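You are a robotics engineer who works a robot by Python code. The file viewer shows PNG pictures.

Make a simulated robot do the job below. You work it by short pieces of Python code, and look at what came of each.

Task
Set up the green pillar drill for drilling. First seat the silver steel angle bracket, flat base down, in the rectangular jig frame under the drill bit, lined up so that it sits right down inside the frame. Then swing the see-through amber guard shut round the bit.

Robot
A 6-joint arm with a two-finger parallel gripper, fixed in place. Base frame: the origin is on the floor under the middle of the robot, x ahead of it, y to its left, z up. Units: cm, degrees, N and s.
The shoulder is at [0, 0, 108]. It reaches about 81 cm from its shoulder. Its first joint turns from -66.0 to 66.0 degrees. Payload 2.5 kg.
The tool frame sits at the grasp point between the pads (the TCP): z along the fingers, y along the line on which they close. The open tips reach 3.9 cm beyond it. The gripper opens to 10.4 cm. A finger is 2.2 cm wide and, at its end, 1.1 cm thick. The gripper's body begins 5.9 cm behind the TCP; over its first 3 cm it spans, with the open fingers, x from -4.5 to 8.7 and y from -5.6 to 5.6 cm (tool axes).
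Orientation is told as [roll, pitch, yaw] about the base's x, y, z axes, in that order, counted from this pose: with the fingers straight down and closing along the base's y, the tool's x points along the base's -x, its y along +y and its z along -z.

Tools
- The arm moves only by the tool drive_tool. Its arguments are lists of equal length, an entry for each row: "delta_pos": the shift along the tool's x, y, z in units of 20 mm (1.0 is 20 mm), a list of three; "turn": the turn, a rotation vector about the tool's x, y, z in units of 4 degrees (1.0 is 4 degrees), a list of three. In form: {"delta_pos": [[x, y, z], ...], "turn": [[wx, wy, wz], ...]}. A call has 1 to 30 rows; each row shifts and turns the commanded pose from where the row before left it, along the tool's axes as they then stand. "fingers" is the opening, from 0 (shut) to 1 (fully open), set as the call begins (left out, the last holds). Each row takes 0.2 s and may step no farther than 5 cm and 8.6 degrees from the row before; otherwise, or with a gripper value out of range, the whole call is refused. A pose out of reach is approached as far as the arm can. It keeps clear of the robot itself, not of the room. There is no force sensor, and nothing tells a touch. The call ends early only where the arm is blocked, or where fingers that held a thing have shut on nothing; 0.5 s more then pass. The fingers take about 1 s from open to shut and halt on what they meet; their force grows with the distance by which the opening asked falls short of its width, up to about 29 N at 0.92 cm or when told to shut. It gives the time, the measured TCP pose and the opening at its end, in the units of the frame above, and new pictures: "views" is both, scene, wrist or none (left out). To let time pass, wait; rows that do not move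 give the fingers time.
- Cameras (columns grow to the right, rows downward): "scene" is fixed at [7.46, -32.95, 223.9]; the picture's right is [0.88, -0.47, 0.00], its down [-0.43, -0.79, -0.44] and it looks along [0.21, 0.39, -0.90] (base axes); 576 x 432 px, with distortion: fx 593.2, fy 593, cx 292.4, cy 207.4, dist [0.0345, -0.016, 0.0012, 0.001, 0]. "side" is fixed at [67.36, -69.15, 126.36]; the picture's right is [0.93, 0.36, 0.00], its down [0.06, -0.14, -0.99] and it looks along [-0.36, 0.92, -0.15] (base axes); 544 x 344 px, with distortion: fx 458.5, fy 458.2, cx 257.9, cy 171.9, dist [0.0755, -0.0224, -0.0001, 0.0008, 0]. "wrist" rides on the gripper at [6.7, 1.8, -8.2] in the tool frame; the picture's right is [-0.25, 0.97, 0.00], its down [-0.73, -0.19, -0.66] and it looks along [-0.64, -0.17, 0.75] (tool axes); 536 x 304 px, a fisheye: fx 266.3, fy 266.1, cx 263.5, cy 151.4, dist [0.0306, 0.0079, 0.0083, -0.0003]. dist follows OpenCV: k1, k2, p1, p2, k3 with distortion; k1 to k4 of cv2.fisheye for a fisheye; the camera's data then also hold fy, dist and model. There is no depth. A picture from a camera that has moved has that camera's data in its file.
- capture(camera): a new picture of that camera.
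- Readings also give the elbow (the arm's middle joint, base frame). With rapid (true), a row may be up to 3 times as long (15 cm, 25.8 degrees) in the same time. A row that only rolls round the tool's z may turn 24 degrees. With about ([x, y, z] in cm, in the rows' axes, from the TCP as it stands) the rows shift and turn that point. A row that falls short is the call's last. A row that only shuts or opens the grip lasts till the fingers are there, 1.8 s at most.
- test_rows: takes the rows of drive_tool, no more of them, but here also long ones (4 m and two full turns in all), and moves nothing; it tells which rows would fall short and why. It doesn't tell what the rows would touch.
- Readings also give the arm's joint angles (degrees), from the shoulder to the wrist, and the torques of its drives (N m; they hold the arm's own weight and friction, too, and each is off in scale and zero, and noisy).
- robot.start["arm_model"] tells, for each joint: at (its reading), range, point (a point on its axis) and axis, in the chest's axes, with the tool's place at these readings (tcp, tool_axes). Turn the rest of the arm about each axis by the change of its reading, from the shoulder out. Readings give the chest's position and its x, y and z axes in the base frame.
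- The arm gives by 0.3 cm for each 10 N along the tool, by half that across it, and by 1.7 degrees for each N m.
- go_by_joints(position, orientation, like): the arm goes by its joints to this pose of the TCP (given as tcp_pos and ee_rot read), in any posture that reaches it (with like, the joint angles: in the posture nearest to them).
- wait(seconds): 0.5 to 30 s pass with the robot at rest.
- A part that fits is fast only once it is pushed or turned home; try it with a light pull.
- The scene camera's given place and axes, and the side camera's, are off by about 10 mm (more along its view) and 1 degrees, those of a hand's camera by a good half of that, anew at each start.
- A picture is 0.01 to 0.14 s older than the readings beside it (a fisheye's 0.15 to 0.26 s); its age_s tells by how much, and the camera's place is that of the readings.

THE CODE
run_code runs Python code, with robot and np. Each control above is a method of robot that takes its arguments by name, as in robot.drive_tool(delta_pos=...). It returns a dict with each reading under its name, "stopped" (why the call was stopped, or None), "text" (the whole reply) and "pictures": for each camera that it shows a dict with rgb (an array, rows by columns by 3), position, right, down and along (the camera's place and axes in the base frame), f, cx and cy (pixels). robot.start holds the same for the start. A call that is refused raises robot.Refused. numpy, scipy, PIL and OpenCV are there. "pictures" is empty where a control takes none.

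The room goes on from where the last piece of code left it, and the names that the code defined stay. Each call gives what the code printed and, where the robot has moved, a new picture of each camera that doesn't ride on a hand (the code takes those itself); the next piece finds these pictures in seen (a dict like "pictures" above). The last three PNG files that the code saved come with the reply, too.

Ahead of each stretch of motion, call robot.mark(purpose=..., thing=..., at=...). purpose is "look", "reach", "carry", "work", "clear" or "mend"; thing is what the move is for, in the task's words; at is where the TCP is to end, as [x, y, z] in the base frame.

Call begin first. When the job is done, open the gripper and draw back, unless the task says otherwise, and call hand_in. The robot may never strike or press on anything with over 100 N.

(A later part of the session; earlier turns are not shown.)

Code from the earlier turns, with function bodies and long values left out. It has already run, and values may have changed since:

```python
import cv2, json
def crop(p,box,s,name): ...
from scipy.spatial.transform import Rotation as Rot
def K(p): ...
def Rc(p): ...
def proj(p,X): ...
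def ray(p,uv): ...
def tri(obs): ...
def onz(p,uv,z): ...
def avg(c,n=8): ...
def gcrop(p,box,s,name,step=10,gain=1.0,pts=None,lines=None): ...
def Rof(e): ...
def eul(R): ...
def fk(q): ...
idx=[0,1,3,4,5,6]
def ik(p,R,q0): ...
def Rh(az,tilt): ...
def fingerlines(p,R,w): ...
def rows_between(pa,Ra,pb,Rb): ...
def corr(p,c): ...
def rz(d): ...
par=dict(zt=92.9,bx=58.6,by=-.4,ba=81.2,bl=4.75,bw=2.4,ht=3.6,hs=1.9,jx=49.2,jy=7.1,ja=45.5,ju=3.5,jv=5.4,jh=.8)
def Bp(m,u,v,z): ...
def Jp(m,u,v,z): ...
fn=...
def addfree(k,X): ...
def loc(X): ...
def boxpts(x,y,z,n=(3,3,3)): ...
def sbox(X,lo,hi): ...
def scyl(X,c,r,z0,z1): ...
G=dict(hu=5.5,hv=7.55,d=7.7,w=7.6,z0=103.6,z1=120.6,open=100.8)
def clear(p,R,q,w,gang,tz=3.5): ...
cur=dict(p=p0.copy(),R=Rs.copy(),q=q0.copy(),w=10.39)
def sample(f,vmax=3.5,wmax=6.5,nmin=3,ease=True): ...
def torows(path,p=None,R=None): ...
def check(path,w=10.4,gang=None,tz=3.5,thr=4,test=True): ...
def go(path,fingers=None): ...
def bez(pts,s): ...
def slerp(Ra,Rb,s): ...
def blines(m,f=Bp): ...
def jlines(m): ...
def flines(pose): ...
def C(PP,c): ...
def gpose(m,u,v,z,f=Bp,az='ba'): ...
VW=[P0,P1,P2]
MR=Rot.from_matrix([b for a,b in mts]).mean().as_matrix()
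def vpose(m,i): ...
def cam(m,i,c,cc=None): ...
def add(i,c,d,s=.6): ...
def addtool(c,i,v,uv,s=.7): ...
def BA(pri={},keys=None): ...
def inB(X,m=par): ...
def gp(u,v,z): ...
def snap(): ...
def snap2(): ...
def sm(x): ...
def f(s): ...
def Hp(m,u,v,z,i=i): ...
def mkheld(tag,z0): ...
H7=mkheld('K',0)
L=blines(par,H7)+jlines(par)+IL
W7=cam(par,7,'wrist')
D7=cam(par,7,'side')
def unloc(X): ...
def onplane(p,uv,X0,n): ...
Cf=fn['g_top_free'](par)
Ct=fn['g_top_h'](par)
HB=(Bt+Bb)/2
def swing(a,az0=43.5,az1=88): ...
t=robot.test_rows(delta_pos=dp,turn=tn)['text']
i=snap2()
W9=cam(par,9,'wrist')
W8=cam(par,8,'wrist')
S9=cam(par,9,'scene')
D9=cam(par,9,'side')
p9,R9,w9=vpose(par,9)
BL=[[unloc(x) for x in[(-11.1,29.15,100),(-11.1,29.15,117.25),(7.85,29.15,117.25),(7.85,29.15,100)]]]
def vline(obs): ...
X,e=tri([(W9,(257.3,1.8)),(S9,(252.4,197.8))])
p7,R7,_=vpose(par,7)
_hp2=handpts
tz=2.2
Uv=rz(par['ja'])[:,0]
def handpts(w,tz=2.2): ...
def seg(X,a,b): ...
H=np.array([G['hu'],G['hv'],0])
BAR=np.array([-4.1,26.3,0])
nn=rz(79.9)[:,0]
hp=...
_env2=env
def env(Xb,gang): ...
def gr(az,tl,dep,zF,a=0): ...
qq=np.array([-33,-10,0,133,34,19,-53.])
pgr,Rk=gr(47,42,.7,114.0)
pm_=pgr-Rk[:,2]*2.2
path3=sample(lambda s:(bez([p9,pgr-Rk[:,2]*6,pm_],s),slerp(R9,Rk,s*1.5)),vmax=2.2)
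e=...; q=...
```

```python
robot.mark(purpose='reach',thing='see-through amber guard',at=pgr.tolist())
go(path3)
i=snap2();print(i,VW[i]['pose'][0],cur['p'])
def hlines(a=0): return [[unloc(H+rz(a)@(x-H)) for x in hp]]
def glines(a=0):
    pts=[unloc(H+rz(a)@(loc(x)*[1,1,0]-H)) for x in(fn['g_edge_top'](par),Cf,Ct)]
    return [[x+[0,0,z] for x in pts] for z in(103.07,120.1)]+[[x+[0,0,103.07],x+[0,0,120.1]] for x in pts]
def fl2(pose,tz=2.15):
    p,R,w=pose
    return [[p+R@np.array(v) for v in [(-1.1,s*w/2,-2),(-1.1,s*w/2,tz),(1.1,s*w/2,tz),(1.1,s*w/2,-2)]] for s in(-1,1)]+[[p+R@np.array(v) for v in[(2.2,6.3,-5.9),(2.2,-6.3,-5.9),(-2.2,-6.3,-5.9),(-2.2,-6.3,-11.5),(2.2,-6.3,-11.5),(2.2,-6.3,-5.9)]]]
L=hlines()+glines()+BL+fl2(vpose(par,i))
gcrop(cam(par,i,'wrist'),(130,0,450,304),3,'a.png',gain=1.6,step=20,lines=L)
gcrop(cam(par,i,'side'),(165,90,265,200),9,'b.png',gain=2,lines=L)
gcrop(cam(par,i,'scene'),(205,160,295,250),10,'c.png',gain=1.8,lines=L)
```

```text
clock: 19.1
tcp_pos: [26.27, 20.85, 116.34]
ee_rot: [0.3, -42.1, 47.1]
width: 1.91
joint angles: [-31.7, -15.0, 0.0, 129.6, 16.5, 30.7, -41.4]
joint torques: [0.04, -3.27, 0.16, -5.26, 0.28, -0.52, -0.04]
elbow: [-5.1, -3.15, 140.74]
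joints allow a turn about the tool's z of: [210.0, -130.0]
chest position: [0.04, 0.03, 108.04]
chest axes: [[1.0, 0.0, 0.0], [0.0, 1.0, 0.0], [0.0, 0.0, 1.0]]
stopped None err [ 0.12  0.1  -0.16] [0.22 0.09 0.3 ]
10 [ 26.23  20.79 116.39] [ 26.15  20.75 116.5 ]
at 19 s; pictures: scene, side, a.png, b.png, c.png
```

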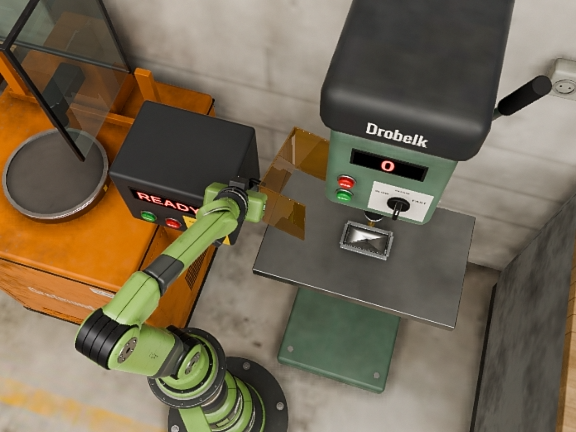

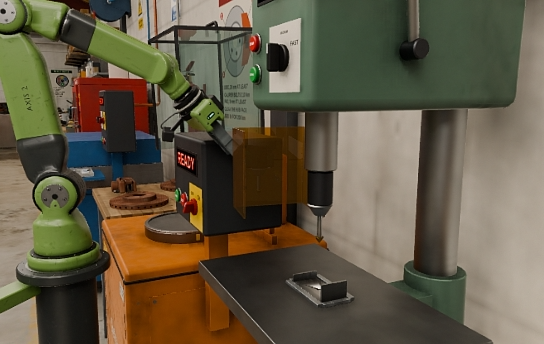

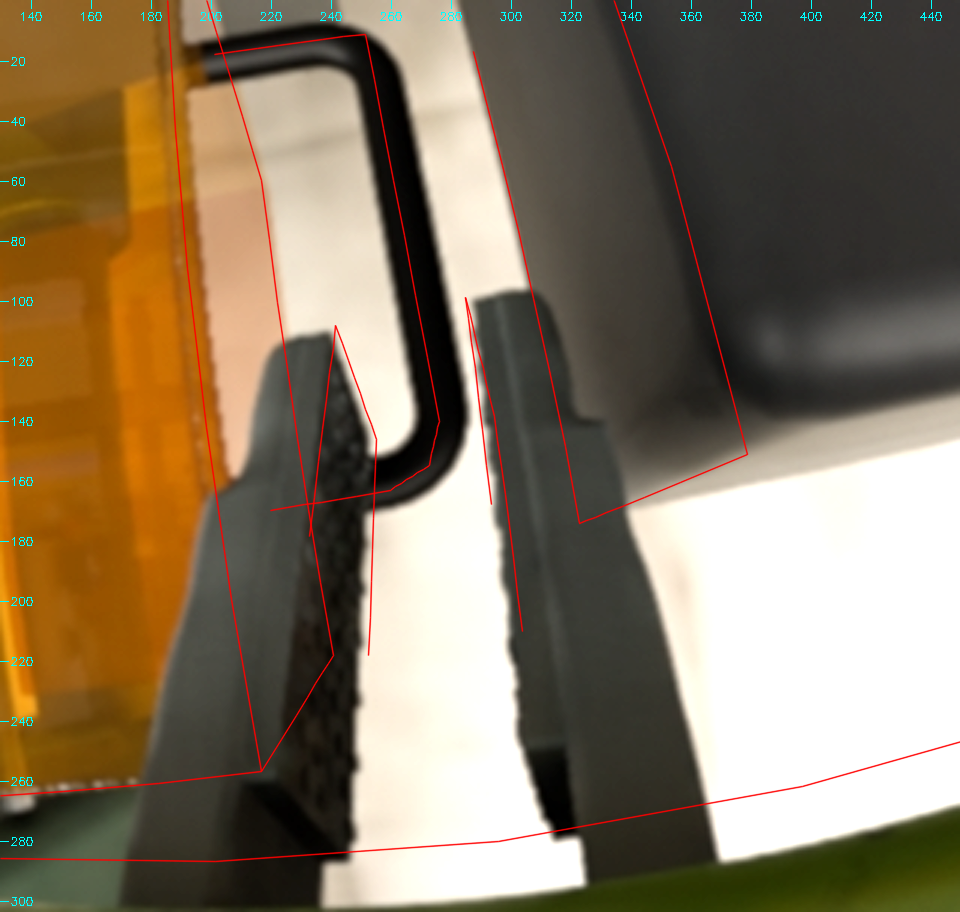

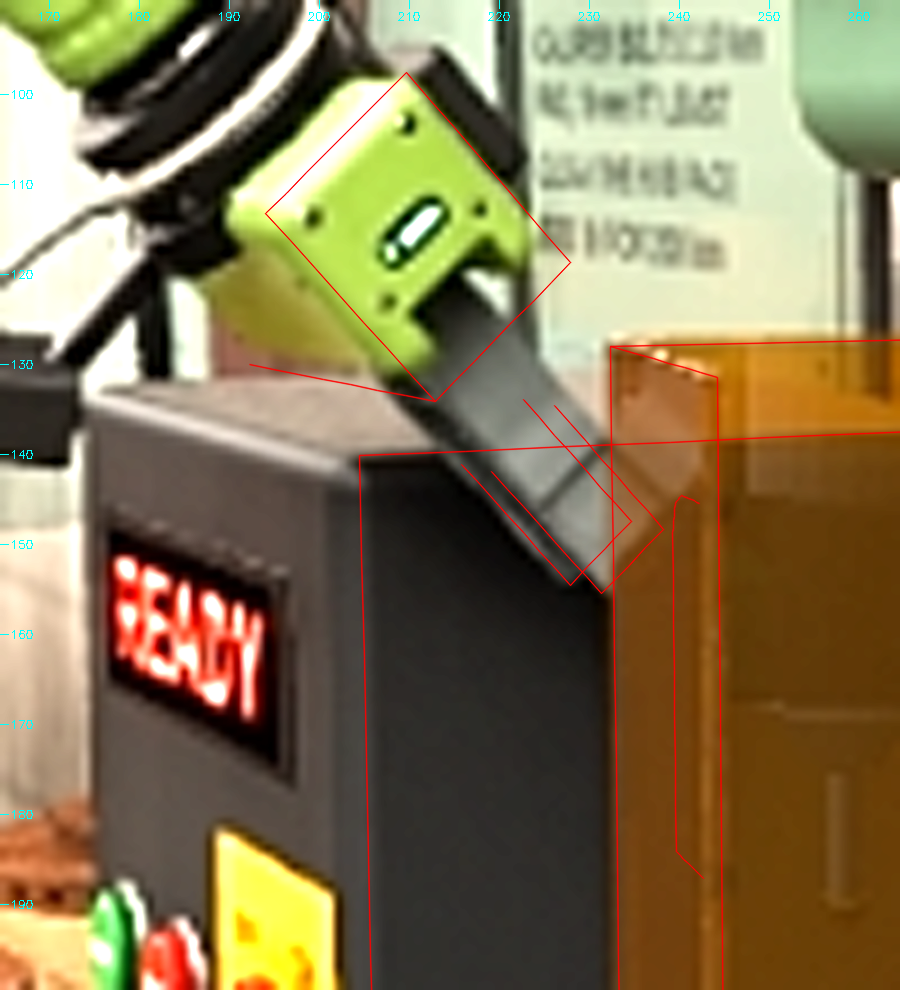

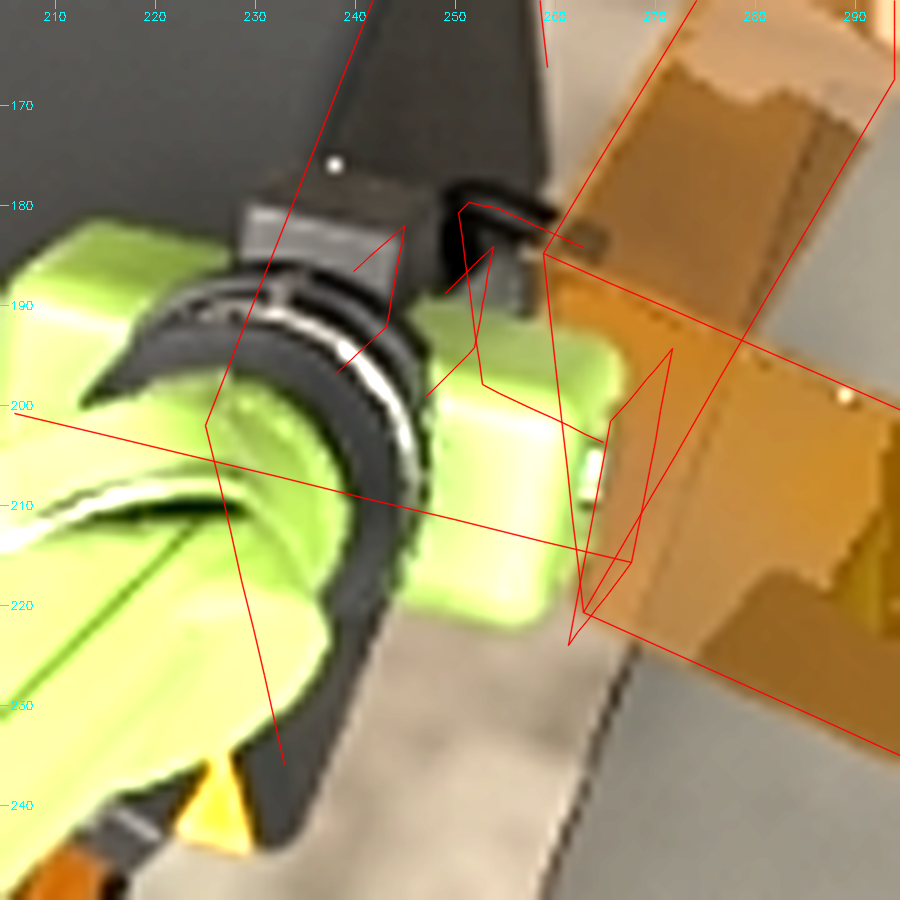

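```python
pa=cur['p'].copy();pe=pgr+Rk[:,2]*.15
go([(pa+(pe-pa)*s,Rk) for s in(.3,.72,1)])
go([(cur['p'],cur['R'])],0.5/10.4)
i=snap2();print(i,VW[i]['pose'][0],cur['p'])
L=hlines()+glines()+BL+fl2(vpose(par,i),2.1)
gcrop(cam(par,i,'wrist'),(130,0,450,304),3,'a.png',gain=1.6,step=20,lines=L)
gcrop(cam(par,i,'side'),(165,90,265,200),9,'b.png',gain=2,lines=L)
```

```text
clock: 20.2
tcp_pos: [27.15, 21.91, 114.61]
ee_rot: [0.3, -42.1, 47.1]
width: 1.91
joint angles: [-33.1, -11.1, 0.0, 130.3, 20.5, 25.3, -42.2]
joint torques: [-0.13, -3.66, 0.03, -5.14, 0.07, -0.5, 0.05]
elbow: [-2.92, -2.45, 140.84]
joints allow a turn about the tool's z of: [210.0, -130.0]
chest position: [0.04, 0.03, 108.04]
chest axes: [[1.0, 0.0, 0.0], [0.0, 1.0, 0.0], [0.0, 0.0, 1.0]]
stopped None err [-0.07  0.01 -0.14] [0.22 0.09 0.3 ]
clock: 21.0
tcp_pos: [27.33, 21.84, 114.51]
ee_rot: [0.4, -42.1, 47.0]
width: 1.02
joint angles: [-32.9, -10.9, 0.0, 130.3, 20.7, 25.2, -42.4]
joint torques: [-0.87, -4.84, 0.11, -6.09, 0.43, -0.11, -0.02]
elbow: [-2.79, -2.05, 141.2]
joints allow a turn about the tool's z of: [210.0, -130.0]
chest position: [0.05, 0.03, 108.04]
chest axes: [[1.0, 0.0, -0.0001], [0.0, 1.0, 0.0], [0.0001, 0.0, 1.0]]
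stopped None err [ 0.11 -0.06 -0.24] [0.28 0.15 0.27]
11 [ 27.28  21.86 114.57] [ 27.22  21.9  114.75]
at 21 s; pictures: scene, side, a.png, b.png
```

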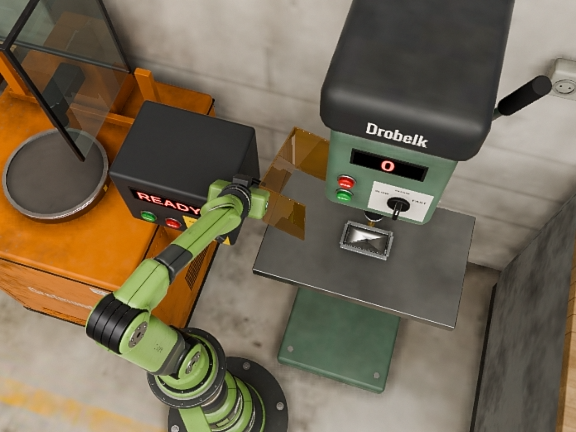

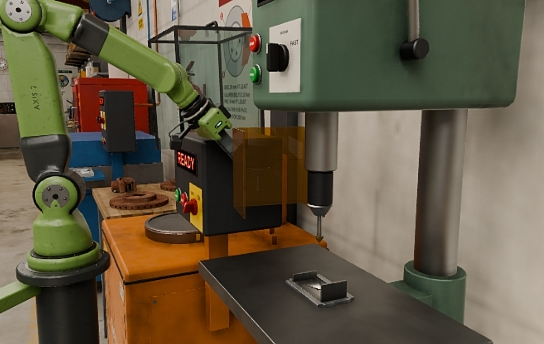

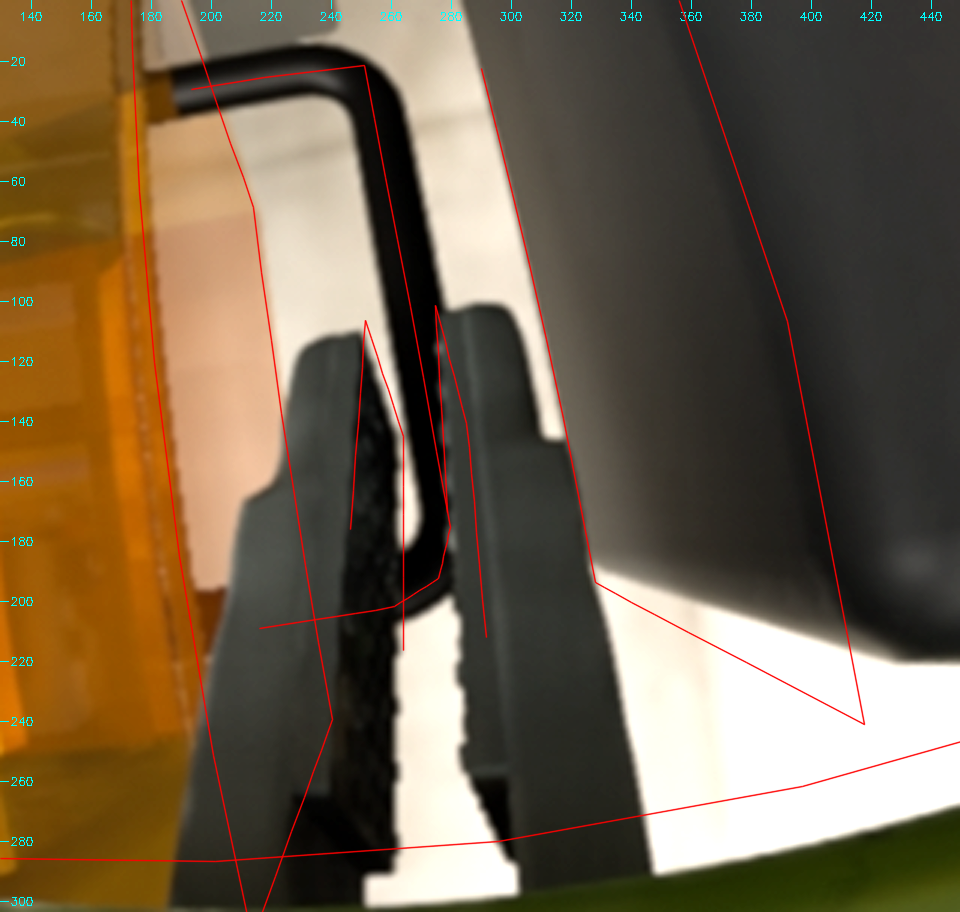

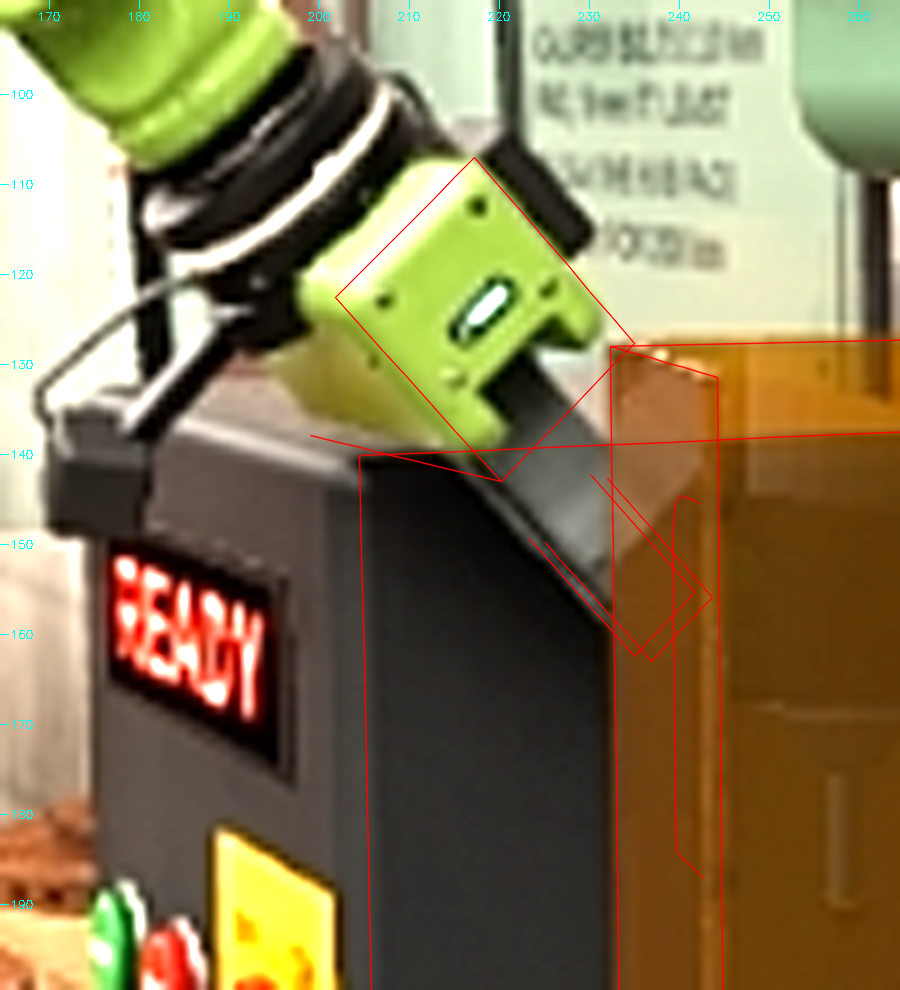

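```python
cur['p'],cur['R']=VW[11]['pose'][0].copy()+[-.03,.02,.04],cur['Rm'].copy()
ps,Rs_=cur['p'].copy(),cur['R'].copy()
def bar(a,z=113.8): return unloc(H+rz(a)@(BAR-H))+[0,0,z]
def swing(a,daz=30,dt=4):
    s=a/100;Q=rz(daz*s)@Rot.from_rotvec(-np.radians(dt*s)*Rs_[:,1]).as_matrix()
    return bar(a)+Q@(ps-bar(0))+.35*min(s*1.4,1)*rz(47+daz*s)[:,0],Q@Rs_
AA=[]
def f(s):
    AA.append(100*s);return swing(100*s)
path4=sample(f,vmax=2.0);ang=np.array(AA[-len(path4):]);print(ang,eul(path4[-1][1]))
check(path4,w=1.0,gang=100.1-ang,tz=2.1,thr=6)
```

```text
[  1.77   5.32  10.63  15.93  21.22  26.51  31.79  37.07  42.34  47.61  52.87  58.12  63.37  68.62  73.86  79.09  84.31  89.54  94.77  98.26 100.  ] [  0.43 -46.1   76.96]
0 [ 27.12  21.26 114.61] [-31 -12   0 131  24  26 -47] 0.0 {'guard': (0.4, 'body'), 'ready': (0.5, 'body'), 'handle': (0.1, 'f+')}
1 [ 26.9   20.01 114.61] [-28 -13   0 132  28  29 -56] 0.0 {'guard': (0.7, 'body'), 'ready': (1.3, 'body'), 'handle': (0.1, 'f+')}
2 [ 26.72  18.11 114.6 ] [-22 -15   0 134  34  34 -69] 0.0 {'guard': (1.1, 'body'), 'ready': (2.4, 'body'), 'handle': (0.1, 'f+')}
3 [ 26.72  16.21 114.6 ] [-15 -16   0 135  37  39 -80] 0.0 {'guard': (1.5, 'body'), 'ready': (3.5, 'body'), 'handle': (0.1, 'f+')}
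4 [ 26.89  14.31 114.59] [ -9 -16   0 135  38  46 -91] 0.0 {'guard': (1.7, 'f-'), 'ready': (4.9, 'body'), 'handle': (0.1, 'f+')}
5 [ 27.24  12.44 114.58] [  -2  -15    0  134   38   52 -100] 0.0 {'guard': (1.8, 'f-'), 'handle': (0.1, 'f+')}
6 [ 27.75  10.61 114.58] [   4  -13    0  133   37   58 -108] 0.0 {'guard': (1.8, 'f-'), 'handle': (0.1, 'f+')}
7 [ 28.43   8.83 114.57] [   9  -11    0  131   35   63 -115] 0.0 {'guard': (1.7, 'f-'), 'handle': (0.1, 'f+')}
8 [ 29.27   7.13 114.57] [  14   -8    0  129   33   68 -121] 0.0 {'guard': (1.7, 'f-'), 'handle': (0.1, 'f+')}
9 [ 30.26   5.5  114.56] [  17   -5    0  126   31   72 -126] 0.0 {'guard': (1.7, 'f-'), 'handle': (0.1, 'f+')}
10 [ 31.39   3.97 114.56] [  20   -1    0  123   29   75 -130] 0.0 {'guard': (1.6, 'f-'), 'handle': (0.1, 'f+')}
11 [ 32.66   2.56 114.55] [  22    2    0  119   27   79 -133] 0.0 {'guard': (1.6, 'f-'), 'handle': (0.1, 'f+')}
12 [ 34.05   1.26 114.55] [  23    6    0  115   25   82 -135] 0.0 {'guard': (1.6, 'f-'), 'handle': (0.1, 'f+')}
13 [ 35.56   0.09 114.54] [  24    9    0  110   24   85 -137] 0.0 {'guard': (1.6, 'f-'), 'handle': (0.1, 'f+')}
14 [ 37.15  -0.94 114.54] [  25   13    0  105   22   87 -139] 0.0 {'guard': (1.6, 'f-'), 'handle': (0.1, 'f+')}
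15 [ 38.83  -1.84 114.53] [  25   17    0  100   20   90 -140] 0.0 {'head': (5.7, 'bump'), 'guard': (1.6, 'f-'), 'handle': (0.1, 'f+')}
16 [ 40.58  -2.58 114.52] [  25   21    0   94   18   93 -141] 0.0 {'head': (5.0, 'bump'), 'knob': (5.9, 'bump'), 'guard': (1.6, 'f-'), 'handle': (0.1, 'f+')}
17 [ 42.39  -3.17 114.52] [  25   25    0   88   16   97 -141] 0.0 {'head': (4.2, 'bump'), 'knob': (5.2, 'bump'), 'guard': (1.6, 'f-'), 'handle': (0.1, 'f+')}
18 [ 44.25  -3.58 114.51] [  24   29    0   82   15  100 -142] 0.0 {'head': (3.4, 'bump'), 'knob': (5.1, 'bump'), 'guard': (1.7, 'f-'), 'handle': (0.1, 'f+')}
19 [ 45.51  -3.77 114.51] [  24   31    0   77   13  102 -142] 0.0 {'head': (2.8, 'bump'), 'knob': (5.0, 'bump'), 'guard': (1.7, 'f-'), 'handle': (0.1, 'f+')}
20 [ 46.14  -3.83 114.51] [  23   33    0   75   13  104 -142] 0.0 {'head': (2.5, 'bump'), 'knob': (5.0, 'bump'), 'guard': (1.7, 'f-'), 'handle': (0.1, 'f+')}
every row is in reach
at 21 s; pictures: scene, side
```

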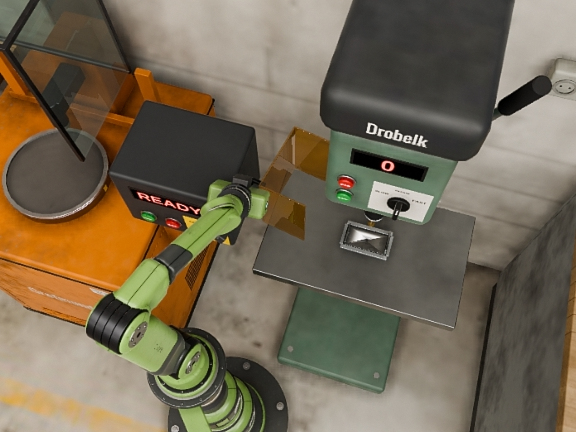

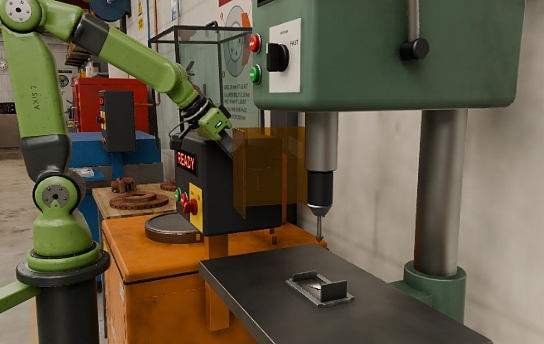

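```python
robot.mark(purpose='work',thing='see-through amber guard',at=path4[-1][0].tolist())
go(path4)
i=snap2();print(i,VW[i]['pose'][0],cur['p'])
L=hlines(100)+glines(100)
gcrop(cam(par,i,'wrist'),(0,0,536,304),2,'a.png',gain=1.5,step=20,lines=L)
gcrop(cam(par,i,'side'),(240,95,390,245),6,'b.png',gain=1.7,lines=L)
gcrop(cam(par,i,'scene'),(320,170,440,280),8,'c.png',gain=1.5,lines=L)
```

```text
clock: 25.7
tcp_pos: [45.93, -4.02, 114.61]
ee_rot: [0.7, -45.7, 76.7]
width: 1.02
joint angles: [23.5, 32.3, 0.0, 74.6, 12.2, 103.9, -141.7]
joint torques: [-1.13, -11.7, 0.1, -7.99, 3.04, 0.56, 0.04]
elbow: [18.49, -7.95, 134.51]
joints allow a turn about the tool's z of: [310.0, -30.0]
chest position: [0.02, 0.02, 108.04]
chest axes: [[1.0, 0.0, 0.0002], [0.0, 1.0, 0.0001], [-0.0002, -0.0001, 1.0]]
stopped None err [-0.21 -0.19  0.1 ] [-0.35  0.28 -0.06]
12 [ 45.88  -4.   114.67] [ 46.14  -3.83 114.51]
at 26 s; pictures: scene, side, a.png, b.png, c.png
```

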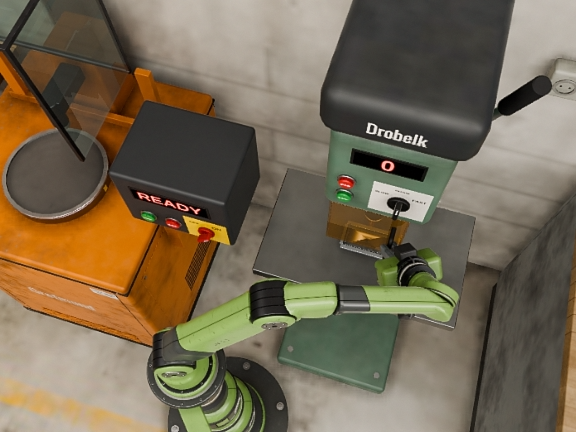

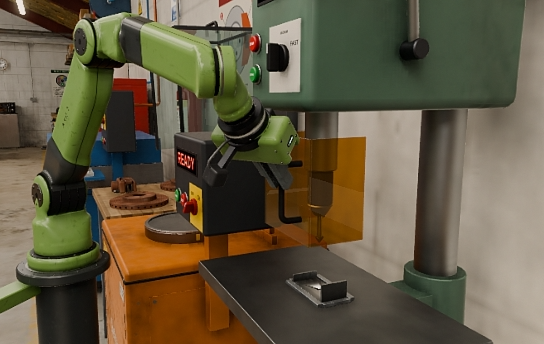

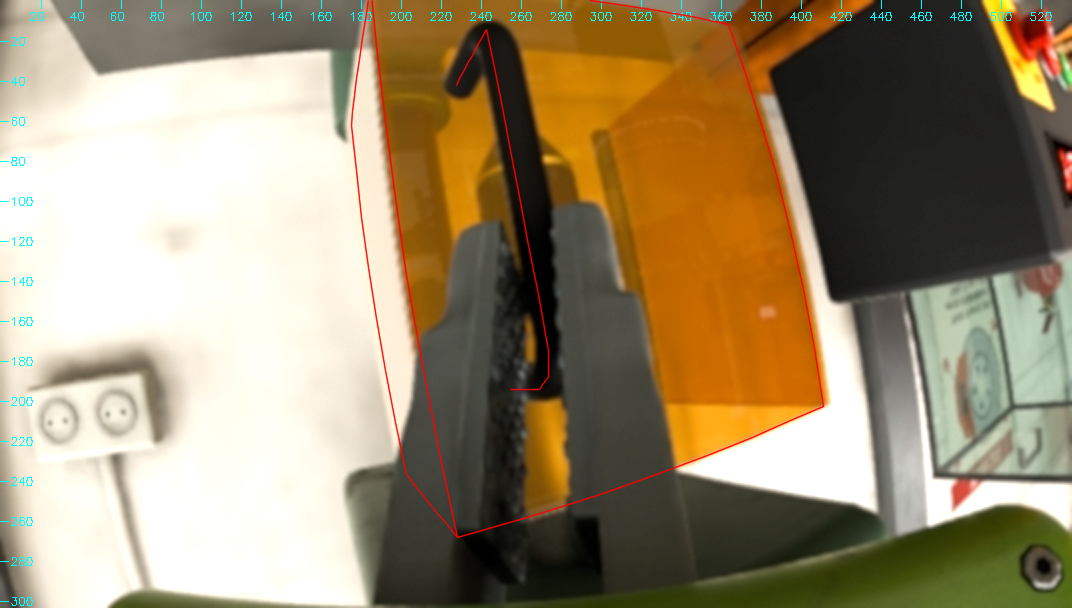

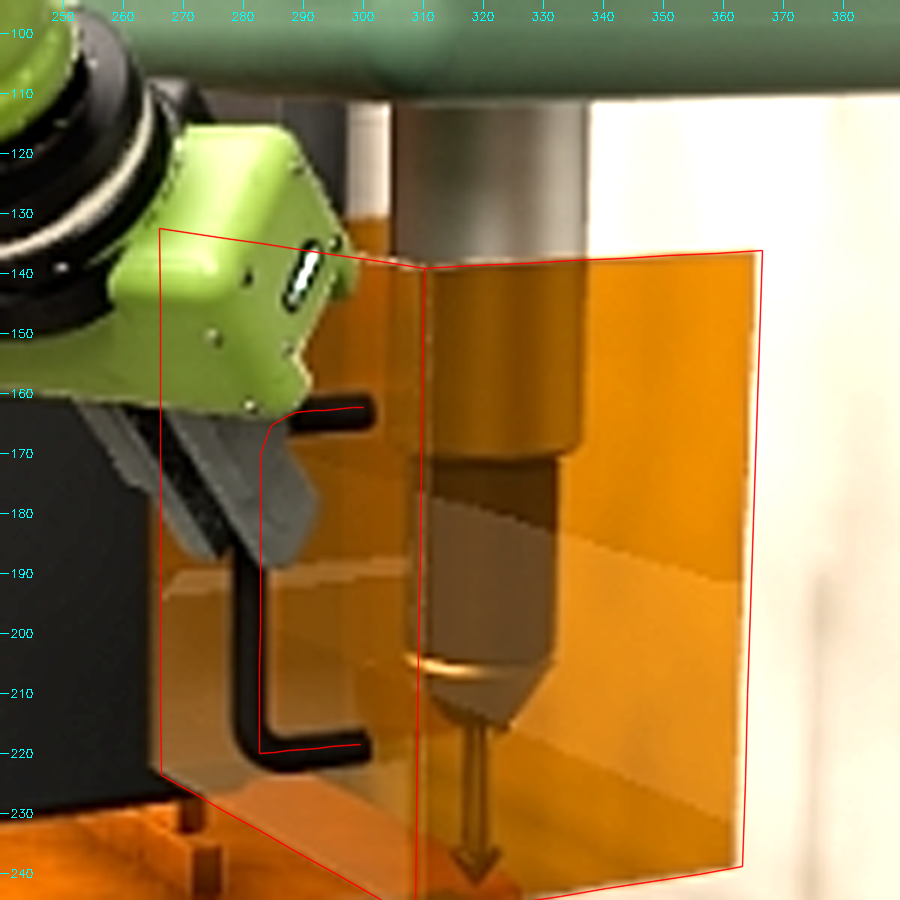

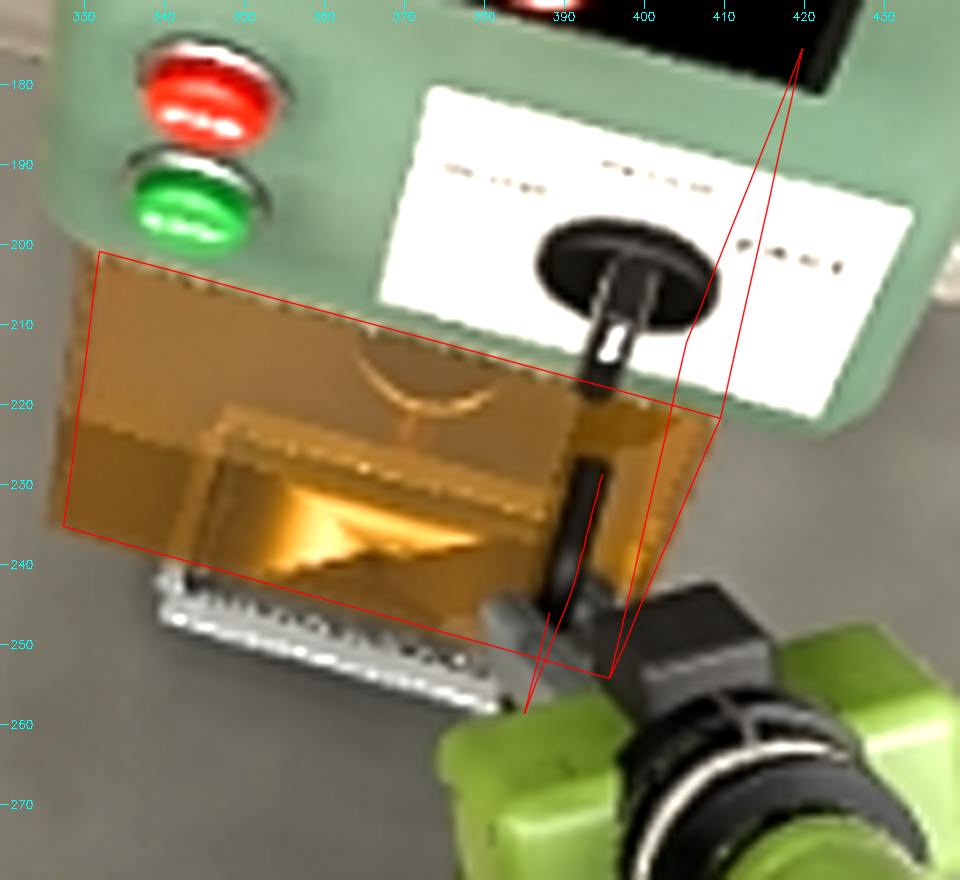

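```python
S12,D12=cam(par,12,'scene'),cam(par,12,'side')
gcrop(S12,(320,195,415,262),12,'a.png',gain=1.6,step=5)
gcrop(D12,(255,125,375,255),8,'b.png',gain=1.8)
q=cur['q'];J=[]
for k in idx:
    q2=q.copy();q2[k]+=.1;J.append((fk(q2)[0]-fk(q)[0])/100/np.radians(.1))
J=np.array(J);tau=np.array([-1.13,-11.7,-7.99,3.04,.56,.04]);base=np.array([.25,-11,-4.9,.8,.5,0])
F=np.linalg.lstsq(J,tau-base,rcond=None)[0];Fl=F@rz(par['ja']);print('force on guard (u,v,z)',Fl,'tangential',Fl@[.64,-.77,0],'res',J@F-(tau-base))
```

```text
force on guard (u,v,z) [10.49 -7.41  3.75] tangential 12.419601797074792 res [-0.16 -0.23  0.08 -0.21 -0.5  -0.04]
at 26 s; pictures: a.png, b.png
```

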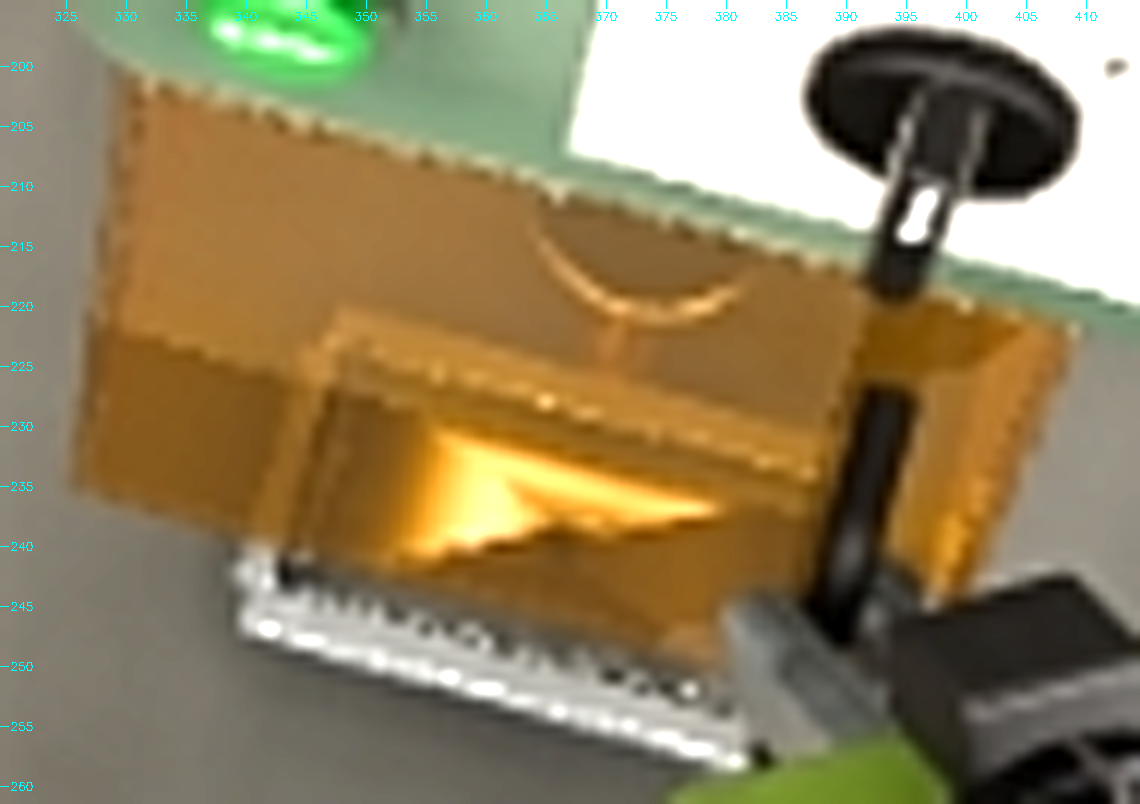

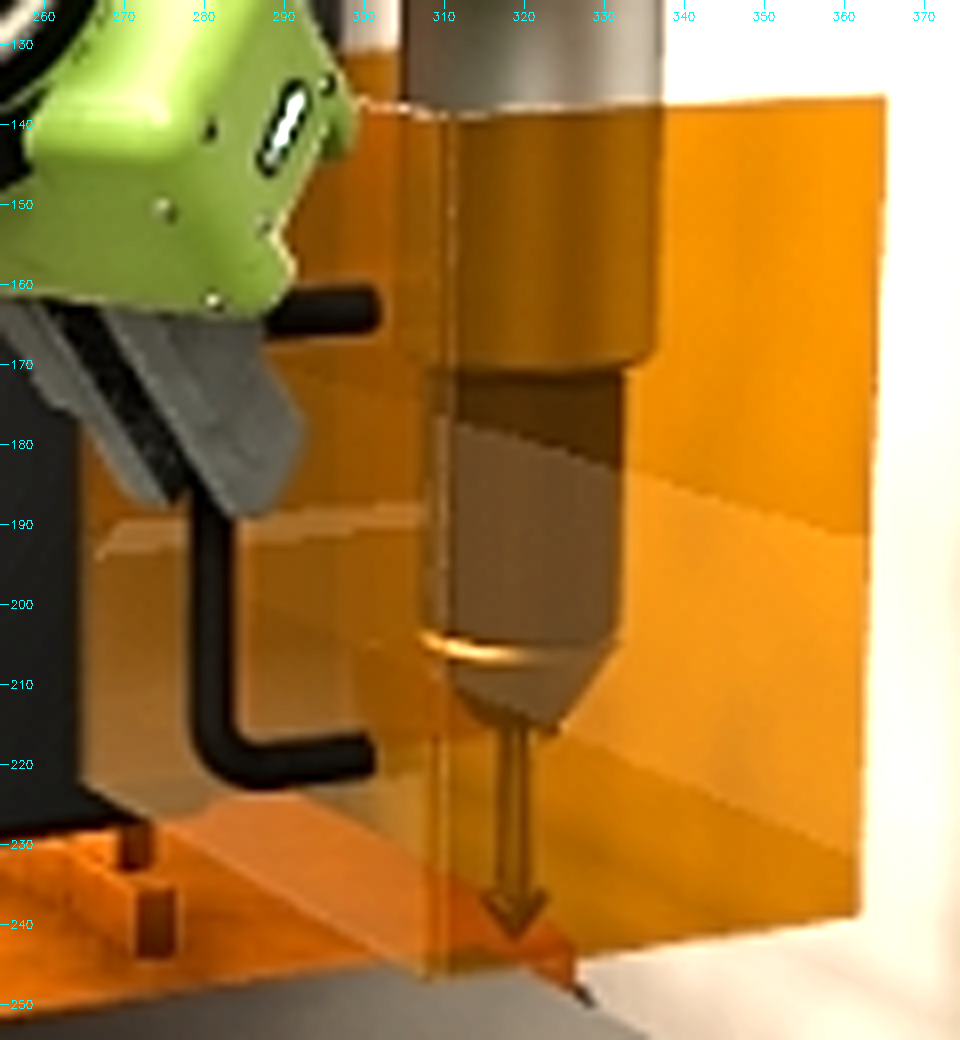

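```python
def dang(a,b): d=loc(b)-loc(a);return np.degrees(np.arctan2(-d[0],-d[1]))
print('bottom edge',dang(onz(S12,(325.5,235.2),103.07),onz(S12,(379,250),103.07)))
print('top edge',dang(onz(S12,(332,201.2),120.1),onz(S12,(409,221.8),120.1)))
print('label',dang(onz(S12,(367.2,206.9),127),onz(S12,(422.2,221.6),127)))
print('side cam',dang(onz(D12,(264.3,222.3),103.07),onz(D12,(307.8,247.2),103.07)))
pa,Ra3=cur['p'].copy(),cur['R'].copy()
pend=pa-Ra3[:,2]*7-Uv*4
path5=sample(lambda s:(bez([pa,pa-Ra3[:,2]*5,pend],s),Ra3),vmax=2.5)
check(path5,w=2.6,gang=[0]*len(path5),tz=2.3,thr=6)
print(clear(pa,Ra3,cur['q'],2.6,0,2.3))
```

```text
bottom edge 0.015581973496475146
top edge -0.01204625704524337
label 0.027285874814732155
side cam 0.297426348929327
0 [ 46.02  -4.31 114.97] [  24   33    0   74   12  105 -142] 0.0 {'head': (2.5, 'bump'), 'knob': (5.0, 'bump'), 'guard': (1.6, 'f-'), 'handle': (0.9, 'f-')}
1 [ 45.72  -5.3  115.84] [  25   33    0   72   10  108 -143] 0.0 {'head': (2.9, 'bump'), 'knob': (5.1, 'bump'), 'guard': (2.5, 'f-'), 'handle': (0.8, 'f-')}
2 [ 45.11  -6.84 117.  ] [  27   33    0   69    7  112 -145] 0.0 {'head': (4.3, 'bump'), 'knob': (5.4, 'bump'), 'guard': (4.1, 'f-'), 'handle': (1.9, 'f-')}
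3 [ 44.3   -8.42 117.98] [  29   32    0   68    5  117 -148] 0.0 {'knob': (5.9, 'bump'), 'guard': (5.9, 'f-'), 'handle': (3.6, 'f-')}
4 [ 43.34 -10.01 118.76] [  32   32    0   66    2  121 -150] 0.0 {'handle': (5.6, 'f-')}
5 [ 42.62 -11.07 119.18] [  33   32    0   65    0  123 -153] 0.0 {}
6 [ 42.24 -11.6  119.36] [  34   32    0   65   -1  125 -154] 0.0 {}
every row is in reach
{'table': (20.0, 'f-'), 'head': (2.5, 'bump'), 'knob': (5.0, 'bump'), 'cover': (16.9, 'fore'), 'spindle': (6.5, 'f-'), 'guard': (1.2, 'f-'), 'ready': (21.2, 'upper'), 'estop': (19.1, 'upper'), 'handle': (0.9, 'f-')}
at 26 s; pictures: scene, side
```

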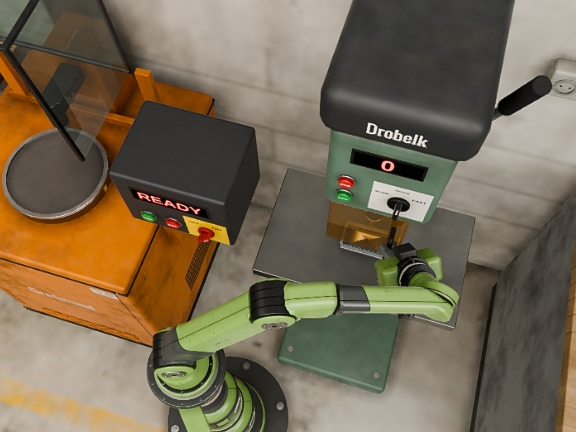

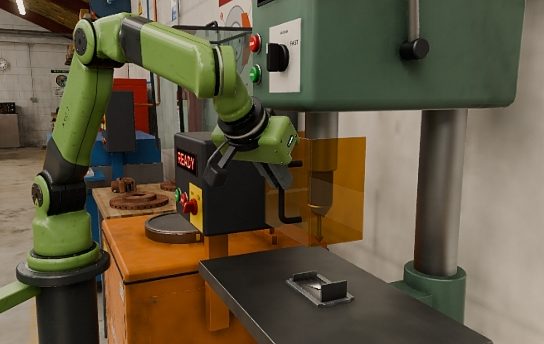

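```python
robot.mark(purpose='clear',thing='see-through amber guard',at=pend.tolist())
go([(pa,Ra3)],2.8/10.4)
assert cur['w']>2.4
go(path5[:3])
go(path5[3:],1.0)
i=snap2()
S13,D13=cam(par,i,'scene'),cam(par,i,'side')
L=glines(100)+blines(par,H7)
gcrop(S13,(315,140,445,275),7,'a.png',gain=1.4)
gcrop(D13,(245,115,385,320),5,'b.png',gain=1.7,lines=L)
gcrop(cam(par,i,'wrist'),(0,0,536,304),2,'c.png',gain=1.3,step=20)
def shift(a,b,box):
    x0,y0,x1,y1=box;g=lambda p:cv2.cvtColor(p['rgb'][y0:y1,x0:x1],cv2.COLOR_RGB2GRAY).astype(np.float32)
    return cv2.findTransformECC(g(a),g(b),np.eye(2,3,dtype=np.float32),cv2.MOTION_TRANSLATION)[1][:,2]
print('guard edge shift px',shift(D12,D13,(345,125,385,250)),'bracket shift px',shift(D9,D13,(315,272,355,300)))
```

```text
clock: 26.5
tcp_pos: [46.22, -3.75, 114.68]
ee_rot: [0.4, -45.8, 77.1]
width: 2.76
joint angles: [23.1, 32.6, 0.0, 74.1, 12.5, 103.7, -141.5]
joint torques: [0.41, -10.87, 0.11, -4.94, 0.71, 0.71, 0.03]
elbow: [18.47, -7.99, 134.21]
joints allow a turn about the tool's z of: [310.0, -30.0]
chest position: [0.04, 0.03, 108.04]
chest axes: [[1.0, 0.0, 0.0], [0.0, 1.0, 0.0], [0.0, 0.0, 1.0]]
stopped None err [0.08 0.08 0.17] [-0.3   0.05  0.12]
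clock: 27.6
tcp_pos: [45.11, -6.79, 117.26]
ee_rot: [0.3, -45.6, 77.0]
width: 2.76
joint angles: [27.1, 32.6, 0.0, 68.5, 6.9, 112.9, -144.8]
joint torques: [0.06, -10.4, 0.14, -4.74, 0.79, 0.69, -0.02]
elbow: [17.78, -8.9, 134.04]
joints allow a turn about the tool's z of: [310.0, -20.0]
chest position: [0.04, 0.03, 108.04]
chest axes: [[1.0, 0.0, 0.0], [0.0, 1.0, 0.0], [0.0, 0.0, 1.0]]
stopped None err [0.   0.05 0.26] [-0.51  0.03 -0.05]
clock: 28.8
tcp_pos: [42.34, -11.41, 119.57]
ee_rot: [0.2, -45.7, 77.1]
width: 10.41
joint angles: [33.8, 31.9, 0.0, 64.9, -0.7, 124.4, -153.2]
joint torques: [0.28, -10.25, 0.16, -4.81, 0.73, 0.78, -0.04]
elbow: [16.35, -11.02, 134.51]
joints allow a turn about the tool's z of: [320.0, -20.0]
chest position: [0.04, 0.03, 108.04]
chest axes: [[1.0, 0.0, 0.0], [0.0, 1.0, 0.0], [0.0, 0.0, 1.0]]
stopped None err [0.1  0.19 0.21] [-0.43 -0.06 -0.02]
guard edge shift px [ 0.   -0.01] bracket shift px [ 0.01 -0.07]
at 29 s; pictures: scene, side, a.png, b.png, c.png
```

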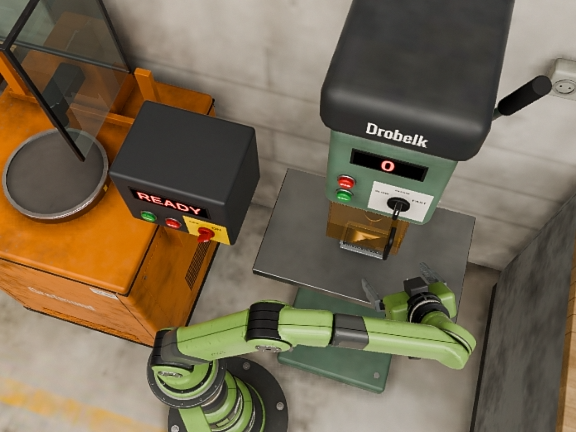

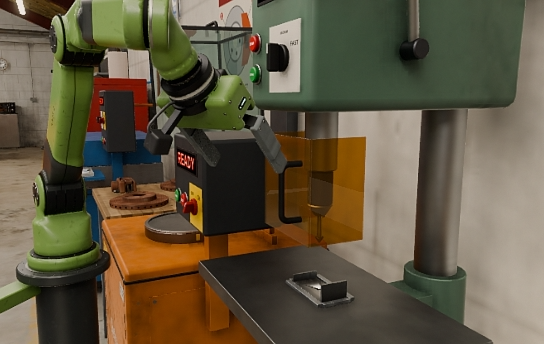

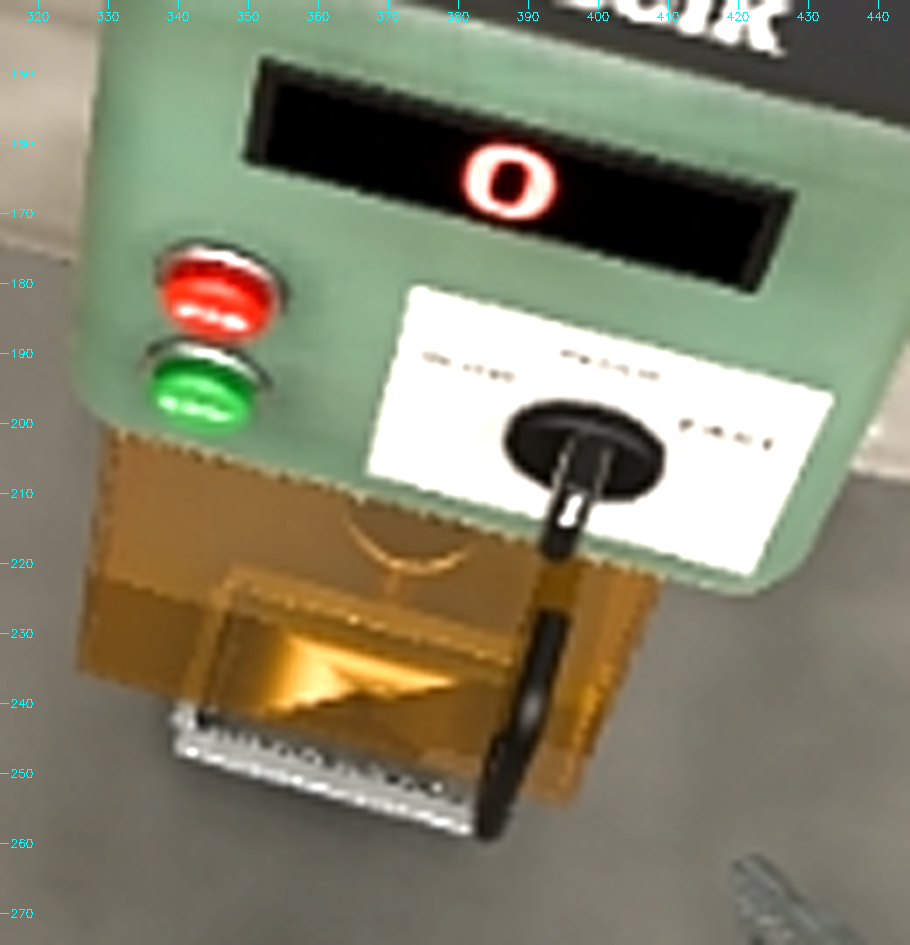

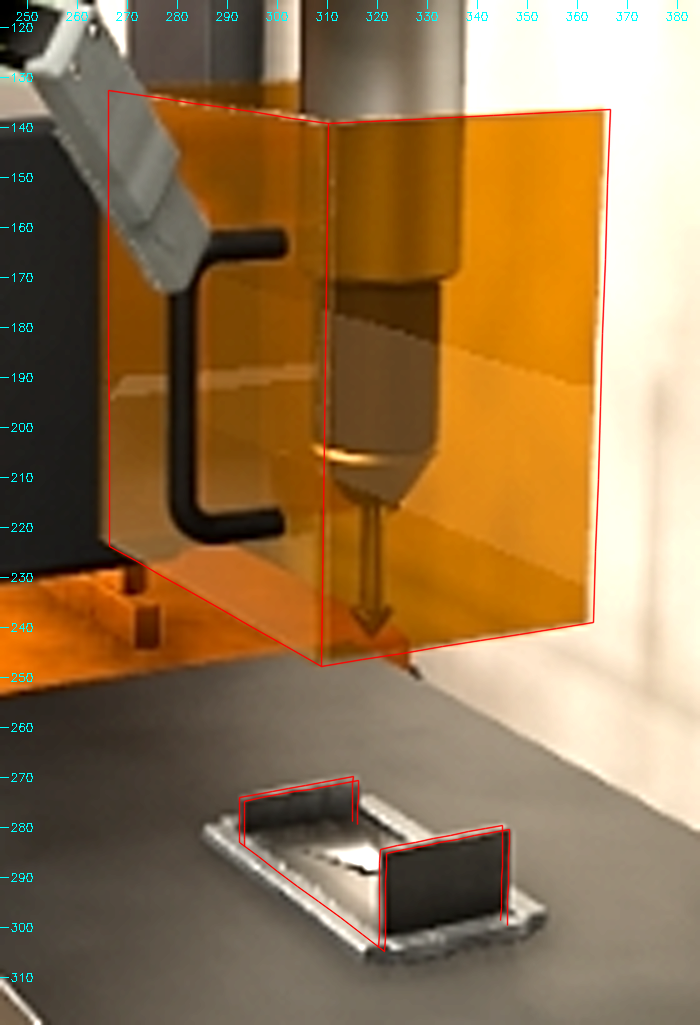

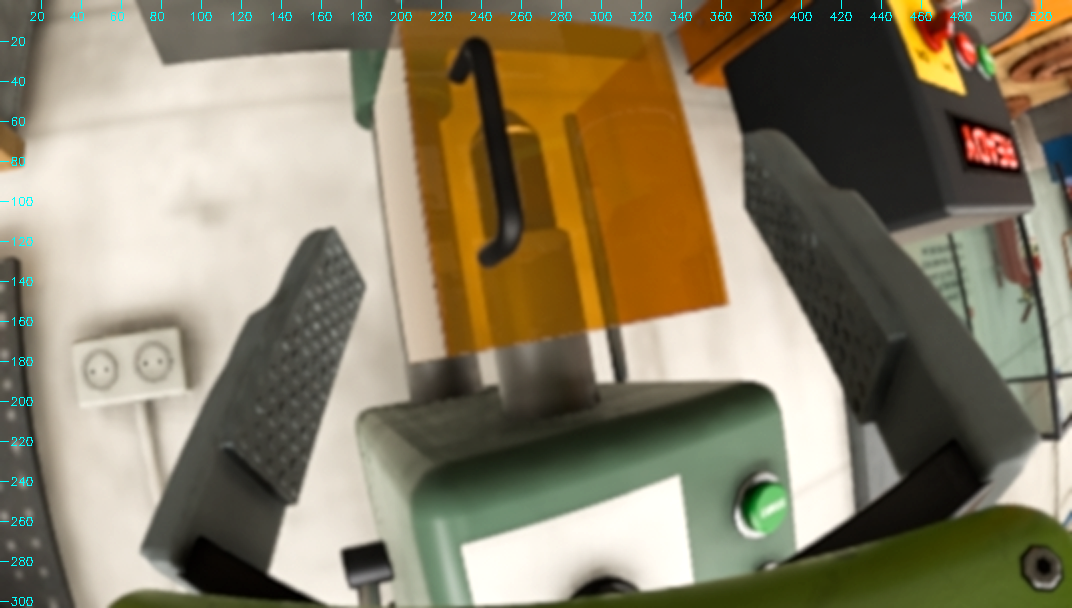

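Request:
hand_in()

```text
Handed in.
```

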